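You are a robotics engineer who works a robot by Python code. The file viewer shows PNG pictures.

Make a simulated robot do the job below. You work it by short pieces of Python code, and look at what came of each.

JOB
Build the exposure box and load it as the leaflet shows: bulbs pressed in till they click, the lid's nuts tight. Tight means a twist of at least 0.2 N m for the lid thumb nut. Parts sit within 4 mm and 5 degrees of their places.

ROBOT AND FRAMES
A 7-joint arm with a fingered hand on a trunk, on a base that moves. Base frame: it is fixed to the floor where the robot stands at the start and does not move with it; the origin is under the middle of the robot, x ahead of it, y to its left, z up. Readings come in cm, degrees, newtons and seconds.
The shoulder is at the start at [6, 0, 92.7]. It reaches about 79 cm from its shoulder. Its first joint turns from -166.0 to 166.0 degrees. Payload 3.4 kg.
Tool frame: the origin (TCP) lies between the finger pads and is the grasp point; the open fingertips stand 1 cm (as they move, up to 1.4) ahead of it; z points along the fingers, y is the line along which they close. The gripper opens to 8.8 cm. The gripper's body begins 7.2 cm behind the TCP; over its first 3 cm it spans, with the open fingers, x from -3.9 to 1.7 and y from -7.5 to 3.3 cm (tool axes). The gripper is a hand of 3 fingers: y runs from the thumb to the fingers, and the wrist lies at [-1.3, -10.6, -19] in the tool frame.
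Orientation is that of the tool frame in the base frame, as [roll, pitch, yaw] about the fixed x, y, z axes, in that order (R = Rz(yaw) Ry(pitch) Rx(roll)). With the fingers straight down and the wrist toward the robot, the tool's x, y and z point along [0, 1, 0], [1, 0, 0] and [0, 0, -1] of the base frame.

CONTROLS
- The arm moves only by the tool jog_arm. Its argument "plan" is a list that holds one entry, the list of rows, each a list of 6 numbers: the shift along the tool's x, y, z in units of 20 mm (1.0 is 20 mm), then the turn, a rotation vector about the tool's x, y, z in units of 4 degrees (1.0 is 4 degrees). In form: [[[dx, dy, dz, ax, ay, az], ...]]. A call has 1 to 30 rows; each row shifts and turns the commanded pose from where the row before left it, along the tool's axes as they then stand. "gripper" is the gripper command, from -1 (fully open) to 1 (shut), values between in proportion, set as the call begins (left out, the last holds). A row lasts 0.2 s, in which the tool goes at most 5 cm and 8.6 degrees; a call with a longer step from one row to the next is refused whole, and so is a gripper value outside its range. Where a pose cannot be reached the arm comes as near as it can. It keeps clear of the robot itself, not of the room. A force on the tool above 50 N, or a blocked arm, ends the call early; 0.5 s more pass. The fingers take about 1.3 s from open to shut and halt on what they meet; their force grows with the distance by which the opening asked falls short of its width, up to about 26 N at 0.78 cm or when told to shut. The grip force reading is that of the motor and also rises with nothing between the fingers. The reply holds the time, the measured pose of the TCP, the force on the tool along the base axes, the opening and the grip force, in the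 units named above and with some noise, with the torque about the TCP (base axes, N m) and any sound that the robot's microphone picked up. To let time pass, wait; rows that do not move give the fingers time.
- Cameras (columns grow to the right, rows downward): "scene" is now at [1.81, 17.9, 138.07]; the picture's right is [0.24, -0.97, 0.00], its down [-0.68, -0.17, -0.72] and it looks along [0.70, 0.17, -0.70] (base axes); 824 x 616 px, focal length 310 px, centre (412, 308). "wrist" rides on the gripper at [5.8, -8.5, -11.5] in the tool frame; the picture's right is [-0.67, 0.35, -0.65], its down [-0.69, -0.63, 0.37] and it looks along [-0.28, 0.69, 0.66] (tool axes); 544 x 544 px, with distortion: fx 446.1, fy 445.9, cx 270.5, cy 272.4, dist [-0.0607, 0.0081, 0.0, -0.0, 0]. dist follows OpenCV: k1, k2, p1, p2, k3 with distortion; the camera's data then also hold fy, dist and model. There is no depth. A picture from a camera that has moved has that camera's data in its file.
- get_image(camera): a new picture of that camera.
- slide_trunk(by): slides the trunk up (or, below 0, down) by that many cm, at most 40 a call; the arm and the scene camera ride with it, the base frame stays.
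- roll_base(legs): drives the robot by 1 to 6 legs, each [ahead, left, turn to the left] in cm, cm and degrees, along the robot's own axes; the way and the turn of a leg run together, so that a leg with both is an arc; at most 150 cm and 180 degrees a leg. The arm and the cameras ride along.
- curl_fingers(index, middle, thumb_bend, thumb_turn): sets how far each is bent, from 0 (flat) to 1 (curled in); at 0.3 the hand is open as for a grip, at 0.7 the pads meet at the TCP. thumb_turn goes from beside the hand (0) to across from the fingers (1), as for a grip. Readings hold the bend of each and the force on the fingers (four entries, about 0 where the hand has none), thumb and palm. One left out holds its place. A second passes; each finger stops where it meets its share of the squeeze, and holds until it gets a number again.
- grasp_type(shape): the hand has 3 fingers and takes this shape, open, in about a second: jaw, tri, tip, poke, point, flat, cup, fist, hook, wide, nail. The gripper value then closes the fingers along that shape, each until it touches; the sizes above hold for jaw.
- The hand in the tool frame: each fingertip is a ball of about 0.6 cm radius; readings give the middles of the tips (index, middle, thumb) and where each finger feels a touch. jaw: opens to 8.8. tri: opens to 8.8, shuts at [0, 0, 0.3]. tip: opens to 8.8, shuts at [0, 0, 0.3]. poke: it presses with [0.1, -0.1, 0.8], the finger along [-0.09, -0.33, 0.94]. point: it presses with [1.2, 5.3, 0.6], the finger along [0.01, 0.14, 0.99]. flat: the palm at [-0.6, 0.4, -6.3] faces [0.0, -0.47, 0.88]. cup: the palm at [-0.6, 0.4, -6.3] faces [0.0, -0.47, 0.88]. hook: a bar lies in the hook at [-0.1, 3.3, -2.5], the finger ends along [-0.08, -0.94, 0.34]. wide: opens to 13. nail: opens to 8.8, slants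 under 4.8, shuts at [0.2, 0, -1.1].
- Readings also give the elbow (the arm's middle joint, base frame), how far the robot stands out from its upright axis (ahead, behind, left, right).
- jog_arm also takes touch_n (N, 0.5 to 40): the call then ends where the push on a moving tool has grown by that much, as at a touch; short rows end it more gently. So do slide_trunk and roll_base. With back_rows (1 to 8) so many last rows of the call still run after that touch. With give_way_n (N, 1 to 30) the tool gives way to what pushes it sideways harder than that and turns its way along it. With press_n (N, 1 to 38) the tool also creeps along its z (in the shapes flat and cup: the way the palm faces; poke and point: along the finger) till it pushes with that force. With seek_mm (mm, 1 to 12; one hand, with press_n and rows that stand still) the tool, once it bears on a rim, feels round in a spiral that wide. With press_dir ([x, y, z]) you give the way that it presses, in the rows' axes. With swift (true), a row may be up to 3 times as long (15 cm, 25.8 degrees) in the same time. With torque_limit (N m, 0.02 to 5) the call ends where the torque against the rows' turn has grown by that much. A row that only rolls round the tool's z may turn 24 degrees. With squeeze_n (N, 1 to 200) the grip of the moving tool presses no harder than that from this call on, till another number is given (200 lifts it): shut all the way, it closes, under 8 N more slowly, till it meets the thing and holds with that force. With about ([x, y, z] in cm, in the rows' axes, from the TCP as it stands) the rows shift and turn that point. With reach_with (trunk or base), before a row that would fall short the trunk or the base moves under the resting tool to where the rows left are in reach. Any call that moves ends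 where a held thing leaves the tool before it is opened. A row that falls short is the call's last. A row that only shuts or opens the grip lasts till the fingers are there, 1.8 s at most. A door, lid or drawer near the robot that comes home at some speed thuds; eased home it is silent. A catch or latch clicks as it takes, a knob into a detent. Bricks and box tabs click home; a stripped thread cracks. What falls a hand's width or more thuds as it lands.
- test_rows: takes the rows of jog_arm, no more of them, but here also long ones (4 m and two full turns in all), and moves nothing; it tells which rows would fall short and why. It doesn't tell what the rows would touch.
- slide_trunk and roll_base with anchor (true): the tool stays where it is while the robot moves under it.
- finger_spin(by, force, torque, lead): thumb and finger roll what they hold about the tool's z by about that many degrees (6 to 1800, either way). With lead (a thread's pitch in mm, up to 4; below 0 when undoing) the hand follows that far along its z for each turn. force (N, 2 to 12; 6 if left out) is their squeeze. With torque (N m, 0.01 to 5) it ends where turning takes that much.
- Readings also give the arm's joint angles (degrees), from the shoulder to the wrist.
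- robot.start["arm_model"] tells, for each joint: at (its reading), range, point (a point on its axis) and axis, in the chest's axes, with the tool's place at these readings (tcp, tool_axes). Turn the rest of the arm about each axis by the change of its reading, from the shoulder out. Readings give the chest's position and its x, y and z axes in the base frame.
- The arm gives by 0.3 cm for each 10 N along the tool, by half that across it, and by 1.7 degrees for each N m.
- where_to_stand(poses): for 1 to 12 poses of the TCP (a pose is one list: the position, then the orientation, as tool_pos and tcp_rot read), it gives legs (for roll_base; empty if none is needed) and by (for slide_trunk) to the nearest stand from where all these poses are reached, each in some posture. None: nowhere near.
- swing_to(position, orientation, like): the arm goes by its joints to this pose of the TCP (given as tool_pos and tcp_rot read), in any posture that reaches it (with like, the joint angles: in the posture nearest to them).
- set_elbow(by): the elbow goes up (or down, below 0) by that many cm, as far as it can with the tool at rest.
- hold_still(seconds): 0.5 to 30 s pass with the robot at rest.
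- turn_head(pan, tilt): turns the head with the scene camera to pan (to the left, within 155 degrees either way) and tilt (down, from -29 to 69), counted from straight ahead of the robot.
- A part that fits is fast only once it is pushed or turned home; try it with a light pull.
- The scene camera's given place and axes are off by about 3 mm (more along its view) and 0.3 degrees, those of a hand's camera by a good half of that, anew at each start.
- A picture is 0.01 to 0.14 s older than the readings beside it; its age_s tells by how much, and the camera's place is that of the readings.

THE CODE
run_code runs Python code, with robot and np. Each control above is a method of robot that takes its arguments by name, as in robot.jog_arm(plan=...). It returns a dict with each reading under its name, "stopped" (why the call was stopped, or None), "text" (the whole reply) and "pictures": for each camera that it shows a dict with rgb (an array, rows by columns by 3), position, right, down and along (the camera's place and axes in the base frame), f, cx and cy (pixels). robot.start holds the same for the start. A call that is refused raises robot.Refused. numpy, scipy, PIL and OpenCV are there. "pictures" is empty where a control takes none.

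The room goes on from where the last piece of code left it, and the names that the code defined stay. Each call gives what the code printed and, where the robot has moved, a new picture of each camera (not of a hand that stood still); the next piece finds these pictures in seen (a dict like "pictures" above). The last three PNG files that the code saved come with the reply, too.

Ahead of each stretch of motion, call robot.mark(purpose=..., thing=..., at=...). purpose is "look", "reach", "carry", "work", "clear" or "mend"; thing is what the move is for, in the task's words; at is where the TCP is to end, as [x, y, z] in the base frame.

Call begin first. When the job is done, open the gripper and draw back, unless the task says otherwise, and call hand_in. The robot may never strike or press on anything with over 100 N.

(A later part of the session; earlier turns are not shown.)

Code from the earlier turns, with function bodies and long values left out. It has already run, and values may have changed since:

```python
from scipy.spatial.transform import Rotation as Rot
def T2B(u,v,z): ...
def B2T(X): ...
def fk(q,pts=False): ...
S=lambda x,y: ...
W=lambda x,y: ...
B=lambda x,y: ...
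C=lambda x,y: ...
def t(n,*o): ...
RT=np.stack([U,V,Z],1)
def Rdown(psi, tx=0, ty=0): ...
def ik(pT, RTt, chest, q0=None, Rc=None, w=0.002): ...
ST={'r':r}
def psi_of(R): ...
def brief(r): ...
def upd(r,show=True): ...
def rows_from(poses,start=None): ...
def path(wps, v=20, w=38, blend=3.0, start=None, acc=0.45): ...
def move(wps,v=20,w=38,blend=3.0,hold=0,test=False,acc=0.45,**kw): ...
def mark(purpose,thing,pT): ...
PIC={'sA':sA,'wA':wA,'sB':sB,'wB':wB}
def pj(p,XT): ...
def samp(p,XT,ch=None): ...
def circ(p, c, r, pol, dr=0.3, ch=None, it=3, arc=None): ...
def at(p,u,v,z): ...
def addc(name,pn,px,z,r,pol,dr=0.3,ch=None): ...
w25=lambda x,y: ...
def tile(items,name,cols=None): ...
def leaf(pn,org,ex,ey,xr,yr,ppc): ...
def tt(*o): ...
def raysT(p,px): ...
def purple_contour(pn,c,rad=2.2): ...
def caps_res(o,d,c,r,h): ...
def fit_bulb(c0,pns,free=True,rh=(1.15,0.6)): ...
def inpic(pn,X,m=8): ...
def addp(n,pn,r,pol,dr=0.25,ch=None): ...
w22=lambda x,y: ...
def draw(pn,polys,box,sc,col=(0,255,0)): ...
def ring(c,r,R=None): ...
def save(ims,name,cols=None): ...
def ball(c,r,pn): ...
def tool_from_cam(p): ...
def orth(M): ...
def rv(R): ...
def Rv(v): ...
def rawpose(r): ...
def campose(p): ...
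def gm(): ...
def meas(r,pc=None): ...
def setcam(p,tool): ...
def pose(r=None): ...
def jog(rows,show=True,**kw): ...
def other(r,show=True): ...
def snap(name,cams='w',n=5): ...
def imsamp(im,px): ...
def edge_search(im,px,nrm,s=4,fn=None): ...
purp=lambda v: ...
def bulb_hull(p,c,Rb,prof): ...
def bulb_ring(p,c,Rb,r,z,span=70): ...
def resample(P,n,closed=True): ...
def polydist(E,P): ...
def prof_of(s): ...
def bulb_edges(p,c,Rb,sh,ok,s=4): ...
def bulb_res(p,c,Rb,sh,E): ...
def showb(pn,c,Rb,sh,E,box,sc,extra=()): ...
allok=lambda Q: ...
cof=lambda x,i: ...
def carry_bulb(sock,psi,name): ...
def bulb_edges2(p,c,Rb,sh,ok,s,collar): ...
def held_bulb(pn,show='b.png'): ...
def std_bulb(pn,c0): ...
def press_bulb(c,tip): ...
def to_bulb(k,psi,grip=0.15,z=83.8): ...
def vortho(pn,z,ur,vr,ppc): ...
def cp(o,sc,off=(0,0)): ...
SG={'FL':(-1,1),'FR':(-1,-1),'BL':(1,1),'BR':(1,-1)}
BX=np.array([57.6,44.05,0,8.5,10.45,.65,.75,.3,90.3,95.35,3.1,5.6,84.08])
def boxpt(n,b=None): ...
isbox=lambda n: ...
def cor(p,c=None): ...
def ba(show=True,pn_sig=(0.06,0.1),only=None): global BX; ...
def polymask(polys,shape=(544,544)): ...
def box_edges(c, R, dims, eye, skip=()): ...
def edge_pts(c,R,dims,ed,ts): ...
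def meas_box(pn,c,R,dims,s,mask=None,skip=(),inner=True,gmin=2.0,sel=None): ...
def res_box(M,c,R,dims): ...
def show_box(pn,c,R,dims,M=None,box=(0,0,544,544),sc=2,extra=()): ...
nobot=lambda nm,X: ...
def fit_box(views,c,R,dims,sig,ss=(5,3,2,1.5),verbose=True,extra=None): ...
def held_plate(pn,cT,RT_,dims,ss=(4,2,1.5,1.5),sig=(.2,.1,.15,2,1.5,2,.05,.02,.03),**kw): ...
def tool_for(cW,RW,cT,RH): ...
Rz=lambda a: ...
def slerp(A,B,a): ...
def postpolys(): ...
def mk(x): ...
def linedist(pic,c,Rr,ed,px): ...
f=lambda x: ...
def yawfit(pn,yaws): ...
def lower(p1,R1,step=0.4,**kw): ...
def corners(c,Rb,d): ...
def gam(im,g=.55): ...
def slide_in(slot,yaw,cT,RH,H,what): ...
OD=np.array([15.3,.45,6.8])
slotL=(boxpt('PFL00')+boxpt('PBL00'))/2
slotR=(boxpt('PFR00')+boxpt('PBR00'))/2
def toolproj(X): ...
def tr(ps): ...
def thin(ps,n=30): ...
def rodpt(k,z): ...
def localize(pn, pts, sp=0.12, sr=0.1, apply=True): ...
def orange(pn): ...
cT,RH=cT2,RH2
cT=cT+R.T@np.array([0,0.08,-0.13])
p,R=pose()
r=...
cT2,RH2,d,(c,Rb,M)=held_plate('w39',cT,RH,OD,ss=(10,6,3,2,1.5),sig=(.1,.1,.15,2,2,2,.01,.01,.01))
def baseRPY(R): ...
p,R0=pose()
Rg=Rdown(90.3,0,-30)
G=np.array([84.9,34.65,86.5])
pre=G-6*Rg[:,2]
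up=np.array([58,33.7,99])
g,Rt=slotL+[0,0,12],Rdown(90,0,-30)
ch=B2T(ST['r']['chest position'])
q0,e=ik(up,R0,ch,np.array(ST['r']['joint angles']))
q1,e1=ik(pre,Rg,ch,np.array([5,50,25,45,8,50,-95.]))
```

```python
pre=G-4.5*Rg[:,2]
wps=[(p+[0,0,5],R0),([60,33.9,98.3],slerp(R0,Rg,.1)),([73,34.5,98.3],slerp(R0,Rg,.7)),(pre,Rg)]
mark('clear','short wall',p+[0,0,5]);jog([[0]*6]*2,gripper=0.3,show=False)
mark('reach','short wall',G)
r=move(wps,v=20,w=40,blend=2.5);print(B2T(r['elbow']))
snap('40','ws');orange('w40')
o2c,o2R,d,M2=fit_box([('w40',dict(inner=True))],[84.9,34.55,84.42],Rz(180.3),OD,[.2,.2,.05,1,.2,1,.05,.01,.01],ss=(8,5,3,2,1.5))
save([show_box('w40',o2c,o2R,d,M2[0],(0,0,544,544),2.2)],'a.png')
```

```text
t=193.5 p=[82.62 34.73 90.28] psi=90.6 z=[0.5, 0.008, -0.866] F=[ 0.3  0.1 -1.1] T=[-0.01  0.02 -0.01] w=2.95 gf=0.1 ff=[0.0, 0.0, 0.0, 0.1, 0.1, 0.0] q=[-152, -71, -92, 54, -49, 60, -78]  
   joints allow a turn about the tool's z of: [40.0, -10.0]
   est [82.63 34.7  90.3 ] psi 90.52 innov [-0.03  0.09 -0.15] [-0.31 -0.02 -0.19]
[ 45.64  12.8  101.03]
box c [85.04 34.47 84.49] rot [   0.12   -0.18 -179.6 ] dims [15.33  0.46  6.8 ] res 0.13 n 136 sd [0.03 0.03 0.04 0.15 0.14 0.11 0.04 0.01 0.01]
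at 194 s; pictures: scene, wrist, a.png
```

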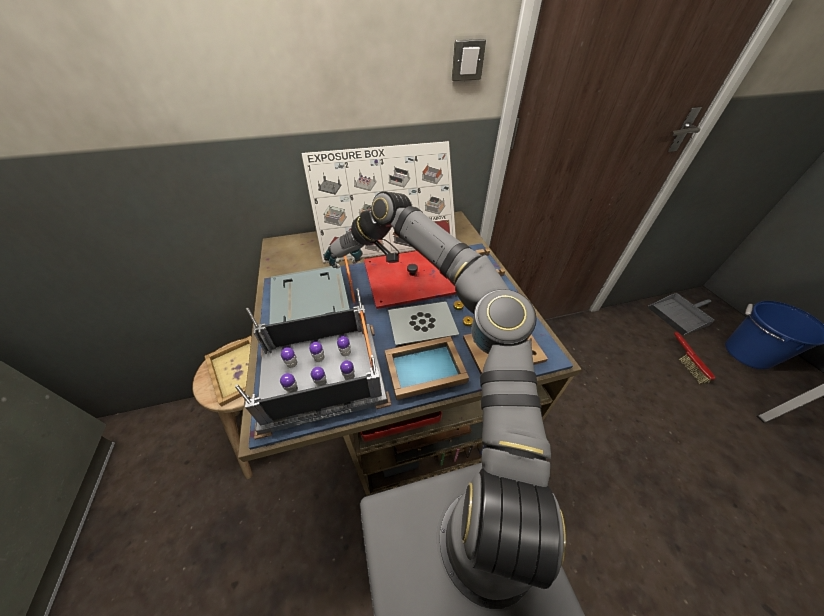

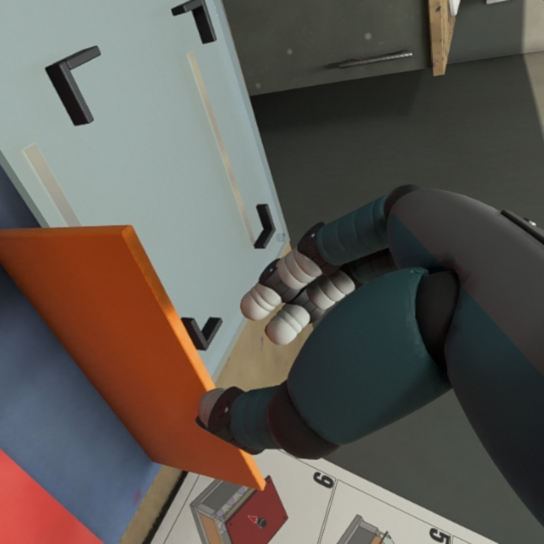

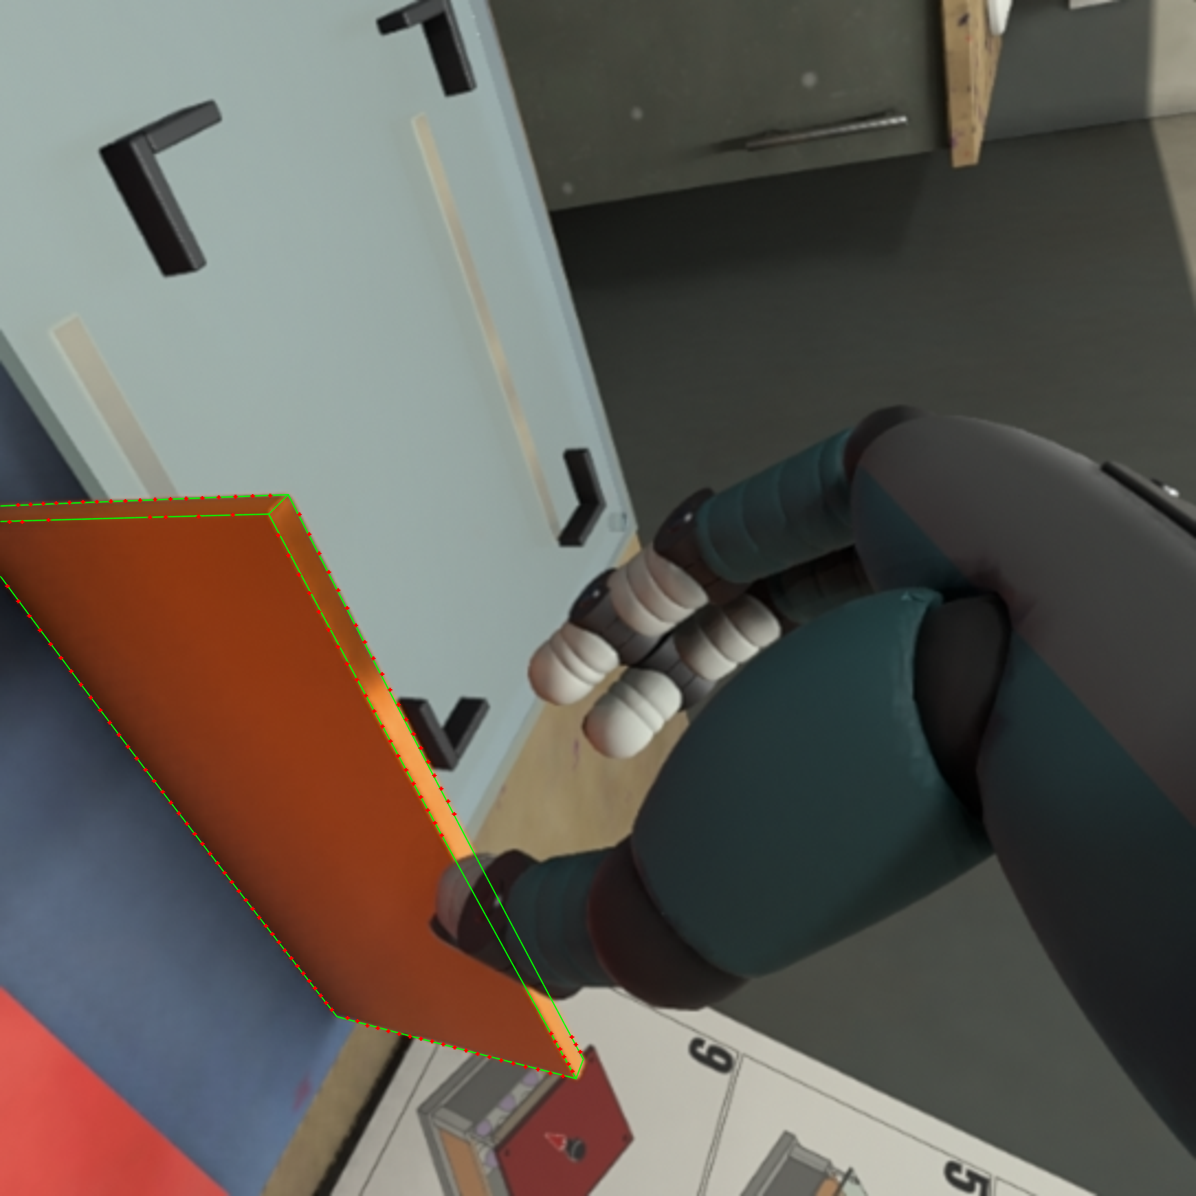

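```python
Rg=Rdown(90.4,0,-30);G=np.array([84.9,34.6,86.55])
cT=Rg.T@(o2c-G);RH=Rg.T@o2R
g,Rt=tool_for(slotL+[0,0,6.8+3.4],Rz(180+BX[2]),cT,RH)
def carry_wps(G,Rg): return [(G+[0,0,6],Rg),([79,41,100],Rg),([70,49,103],Rt),(g,Rt)]
res=[tr(thin(path([(G,Rg)]+carry_wps(G,Rg)+[(g-[0,0,6],Rz(a)@Rt),(g-[0,0,13.8],Rz(a)@Rt)],22,40,3))) for a in (0,8,-8)];print(res)
if all(x.startswith('every') for x in res):
    mark('reach','short wall',G)
    move([(G,Rg)],v=9,show=False)
    r=jog([[0]*6],gripper=1,squeeze_n=7.5);print(r['fingertips'])
    p,R=pose()
    mark('carry','short wall',g)
    r=move(carry_wps(p,R),v=18,w=36,blend=3);print(r['fingertips'],B2T(r['elbow']))
    snap('41','ws');orange('w41')
    cT,RH,d,(c,Rb,M)=held_plate('w41',cT,RH,OD,ss=(16,10,6,3,2,1.5),sig=(.1,.15,.15,3,2,5,.01,.01,.01));print(rv(Rz(180)@Rb))
    save([show_box('w41',c,Rb,d,M,(0,0,544,544),2.2,postpolys())],'a.png')
```

```text
['every row is in reach', 'every row is in reach', 'every row is in reach']
t=197.0 p=[84.82 34.72 86.46] psi=90.6 z=[0.5, 0.009, -0.866] F=[-0.2  0.3  0.5] T=[ 0.01  0.01 -0.04] w=0.00 gf=7.6 ff=[6.0, 1.6, 0.0, 0.0, 7.3, 0.0] q=[-157, -76, -93, 46, -50, 59, -83]  
   mean force: [-0.18, 0.0, 0.3] | touch: [[0.52, -0.01, 0.45], [-0.95, 0.1, 0.31], [0.06, -0.43, 0.25]] | joints allow a turn about the tool's z of: [40.0, 0.0]
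   est [84.85 34.7  86.48] psi 90.48 innov [-0.06  0.09 -0.04] [-0.17  0.05  0.04]
[[0.48, 0.48, 0.45], [-0.9, 0.54, 0.29], [-0.07, -0.81, 0.31]]
t=200.5 p=[ 57.53  54.87 102.26] psi=89.8 z=[0.502, -0.002, -0.865] F=[-0.2 -0.7 -1.4] T=[-0.   -0.01 -0.01] w=0.00 gf=7.8 ff=[6.0, 2.3, 0.0, 0.0, 8.3, 0.0] q=[-146, -36, -76, 94, -47, 49, -27]  
   touch: [[0.57, 0.13, 0.38], [-0.97, 0.29, 0.23], [-0.01, -0.41, 0.32]] | joints allow a turn about the tool's z of: [180.0, -30.0]
   est [ 57.44  54.8  102.28] psi 89.89 innov [0.02 0.27 0.03] [ 0.1  -0.16 -0.02]
[[0.5, 0.42, 0.4], [-0.9, 0.54, 0.29], [-0.07, -0.81, 0.31]] [ 36.4   16.27 114.34]
box c [ 57.57  54.44 100.29] rot [   0.6    -4.66 -176.77] dims [15.3   0.45  6.8 ] res 0.15 n 118 sd [0.02 0.02 0.03 0.19 0.11 0.12 0.01 0.01 0.01]
[3.02 0.39 3.17]
code16:15: RuntimeWarning: invalid value encountered in cast
  else: cv2.polylines(im,[(px*16).round().astype(np.int32)],False,col,1,cv2.LINE_AA,4)
at 201 s; pictures: scene, wrist, a.png
```

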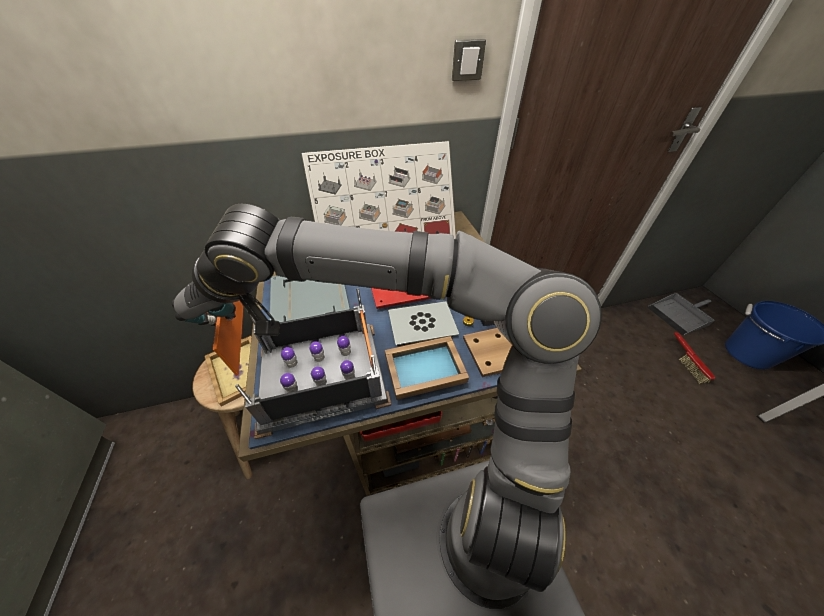

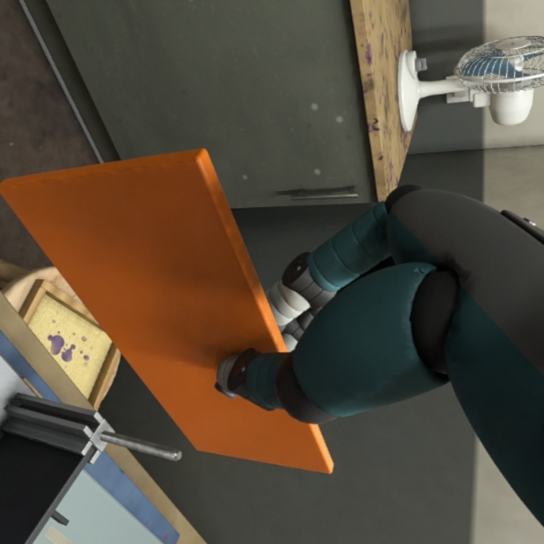

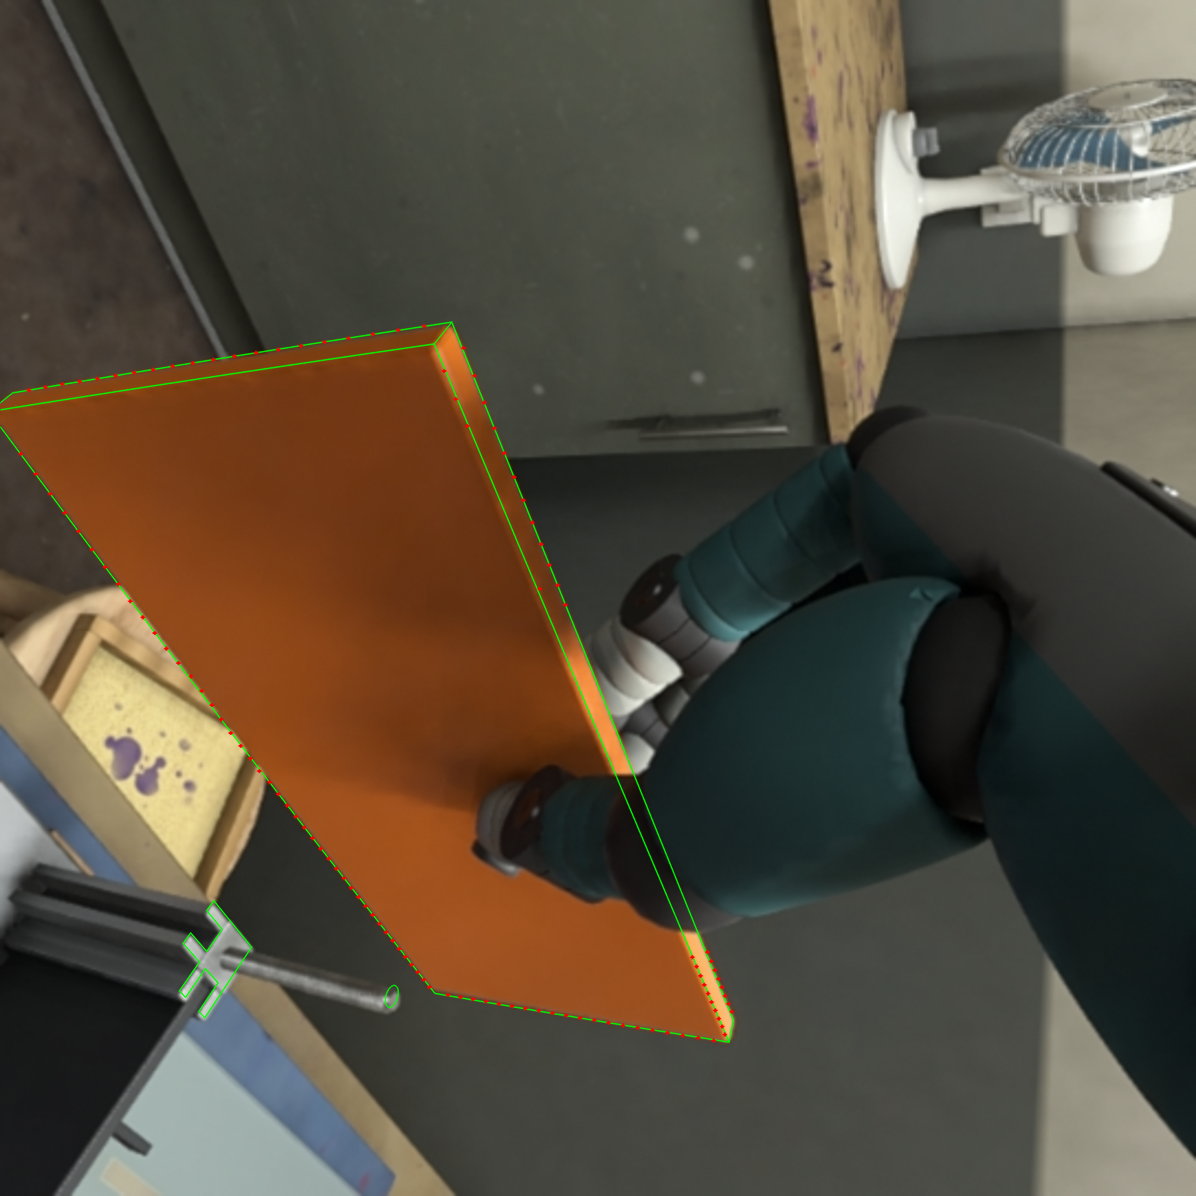

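```python
def postpolys(pn=None):
    out=[]
    for s in SG:
        if pn:
            q=cor(PIC[pn]);d_=boxpt('P'+s+'00')-B2T(q['position'])
            if d_@B2T(q['along'])/np.linalg.norm(d_)<0.72: continue
        out.append([boxpt('P'+s+k) for k in 'AA BA LA La Ba Bb Lb LB BB BL bL bB aB aL AL AA'.split()]);out.append(ring(boxpt('rod'+s),.25))
    return out
g,Rt=tool_for(slotL+[0,0,0.55+3.4],Rz(180+BX[2]),cT,RH)
mark('carry','short wall',g)
r=move([(g+[0,0,5.3],Rt),(g,Rt)],v=6,w=14,blend=.5,hold=3);print(B2T(r['elbow']))
snap('42','ws');orange('w42')
cT,RH,d,(c,Rb,M)=held_plate('w42',cT,RH,OD,ss=(8,5,3,2,1.5),sig=(.1,.1,.15,2,1.5,3,.01,.01,.01));print(corners(c,Rb,OD),boxpt('PFLB0'),boxpt('PBLB0'))
save([show_box('w42',c,Rb,d,M,(0,0,544,544),2.2,postpolys('w42'))],'a.png')
save([show_box('w42',c,Rb,d,None,(0,120,90,220),7,postpolys('w42')),show_box('w42',c,Rb,d,None,(160,420,300,500),6,postpolys('w42'))],'b.png',2)
```

```text
t=203.0 p=[57.55 54.65 95.95] psi=86.7 z=[0.495, 0.016, -0.869] F=[-0.2 -0.3 -0.1] T=[ 0.01 -0.01 -0.05] w=0.00 gf=7.9 ff=[5.3, 2.5, 0.1, 0.1, 7.6, 0.0] q=[-141, -34, -80, 107, -52, 35, -17]  
   mean force: [0.08, 0.13, -0.57] | touch: [[0.48, 0.11, 0.4], [-0.98, 0.21, 0.3], [-0.05, -0.42, 0.35]] | joints allow a turn about the tool's z of: [30.0, -40.0]
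   est [57.48 54.75 95.96] psi 86.64 innov [ 0.08 -0.08 -0.  ] [ 0.08  0.05 -0.13]
[ 35.55  15.41 114.55]
box c [57.58 54.47 93.96] rot [  0.18   0.29 179.58] dims [15.3   0.45  6.8 ] res 0.25 n 137 sd [0.02 0.02 0.02 0.19 0.11 0.12 0.01 0.01 0.01]
[array([49.92, 54.52, 90.58]), array([65.22, 54.4 , 90.55])] [49.7  54.52 90.01] [65.41 54.5  90.01]
at 203 s; pictures: scene, wrist, a.png, b.png
```

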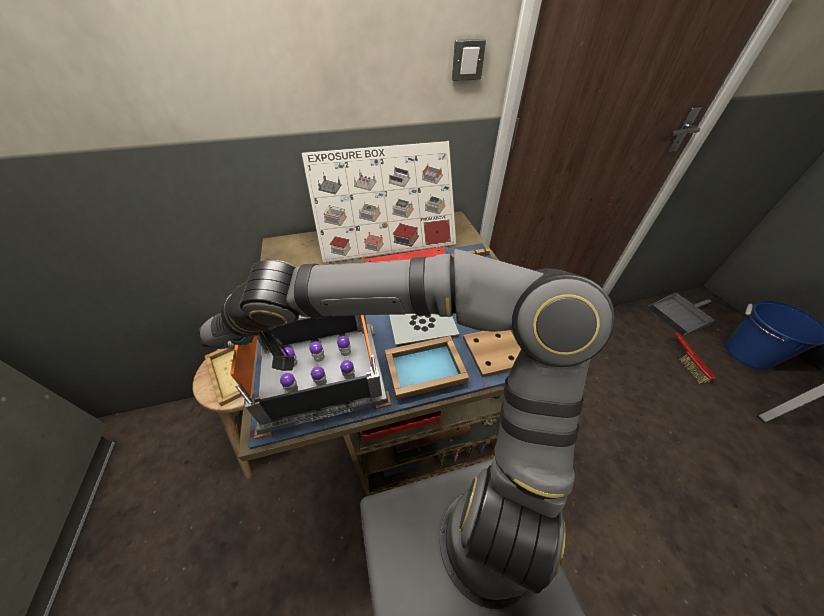

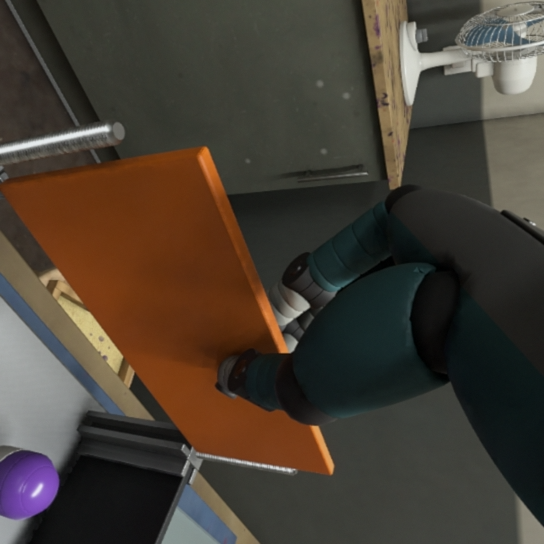

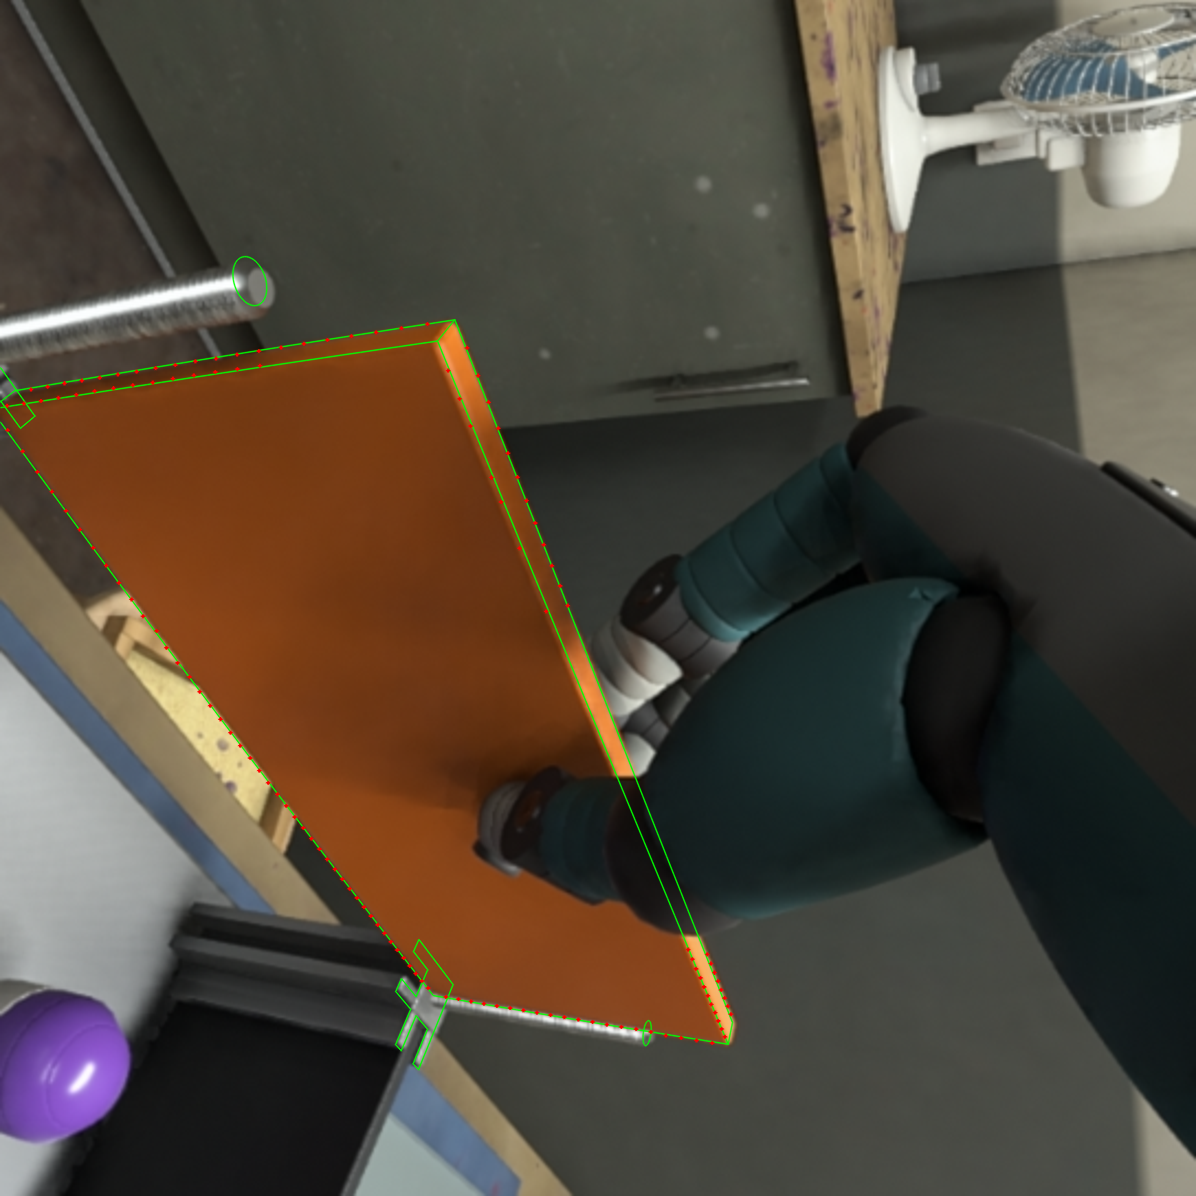

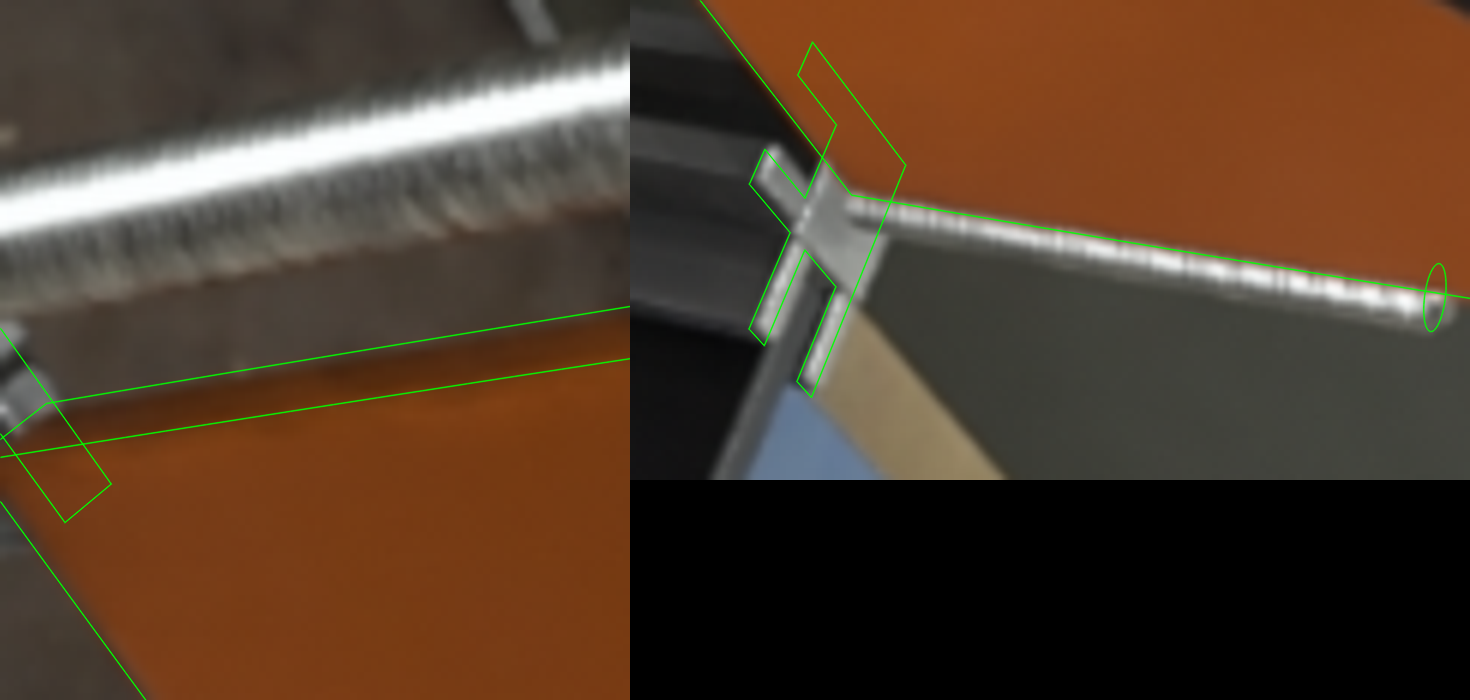

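```python
fb=cp((160,420),6,(630,0));fa=cp((0,120),7)
pts=[(boxpt('rodFL'),w22(258,287)),(boxpt('rodBL'),fb(1443,302)),(boxpt('PBLLb'),fb(774,145)),(boxpt('PBLLB'),fb(755,180)),(boxpt('PBLBL'),fb(756,325)),(boxpt('PBLAL'),fb(818,392)),(boxpt('PFLBA'),fa(32,357))]
localize('w42',pts)
p,R=pose();print(corners(p+R@cT,R@RH,OD))
cT=cT+R.T@np.array([0.04,0.04,-0.04])
g,Rt=tool_for(slotL+[0,0,-0.7+3.4],Rz(180+BX[2]),cT,RH)
mark('carry','short wall',g-[0,0,6.3])
r=jog(rows_from([(g+[0,0,z],Rt) for z in (1.1,0.9,0.65,0.35,0)]+[(g-[0,0,z],Rt) for z in np.arange(.5,6.8,.5)]),touch_n=3)
snap('43','ws');orange('w43')
cT2,RH2,d,(c,Rb,M)=held_plate('w43',cT,RH,OD,ss=(10,6,3,2,1.5),sig=(.1,.1,.15,2,2,2,.01,.01,.01));print(corners(c,Rb,OD))
```

```text
loc [-0.15 -0.09  0.03 -0.01  0.05  0.04] res [ 0.25  1.5  -0.63 -1.17 -0.02  0.52  0.59  0.45  0.36  0.23  0.32  0.44 -0.78 -2.26]
[array([49.77, 54.42, 90.62]), array([65.07, 54.32, 90.57])]
t=207.4 p=[57.58 54.76 88.53] psi=86.7 z=[0.496, 0.024, -0.868] F=[-0.  -2.   0.9] T=[0.01 0.01 0.  ] w=0.00 gf=7.4 ff=[4.8, 1.7, 0.1, 0.1, 8.6, 0.1] q=[-147, -30, -94, 116, -60, 20, -7] 
   STOP: stopped in row 18: the force on the tool changed by as much as was asked; the commanded pose now lies on the row's line, as far along as the tool got 
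   touch: [[0.51, -0.06, 0.39], [-0.99, 0.05, 0.21], [-0.06, -0.43, 0.32]] | joints allow a turn about the tool's z of: [10.0, -50.0] | stopped in row 18: the force on the tool changed by as much as was asked; the commanded pose now lies on the row's line, as far along as the tool got
   est [57.47 54.78 88.49] psi 86.62 innov [0.06 0.04 0.24] [-0.04  0.04  0.43]
box c [57.5  54.68 86.34] rot [  -0.86   -2.45 -179.33] dims [15.3   0.45  6.8 ] res 0.16 n 88 sd [0.09 0.04 0.03 0.26 0.2  0.25 0.01 0.01 0.01]
[array([49.82, 54.5 , 83.02]), array([65.12, 54.67, 82.87])]
at 207 s; pictures: scene, wrist
```

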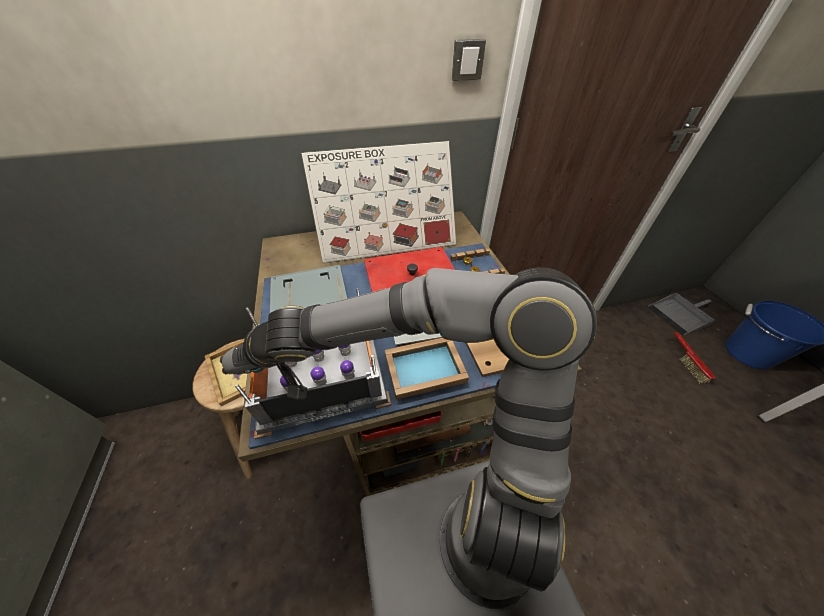

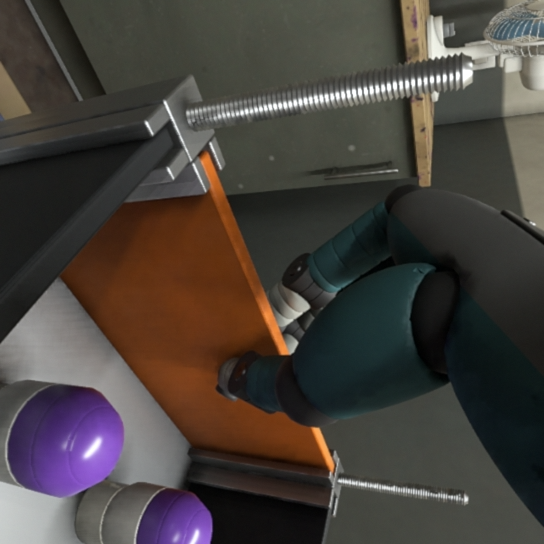

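```python
tile([('w17',(0,0,200,130),4),('w18',(0,0,200,110),3),('w24',(20,330,110,420),5),('w22',(200,410,300,530),5),('w9',(135,95,265,190),4)],'a.png',2)
tile([('w15',(0,0,380,300),3.6)],'b.png')
tile([('w5',(120,0,400,290),4.2)],'c.png')
```

```text
at 207 s; pictures: a.png, b.png, c.png
```

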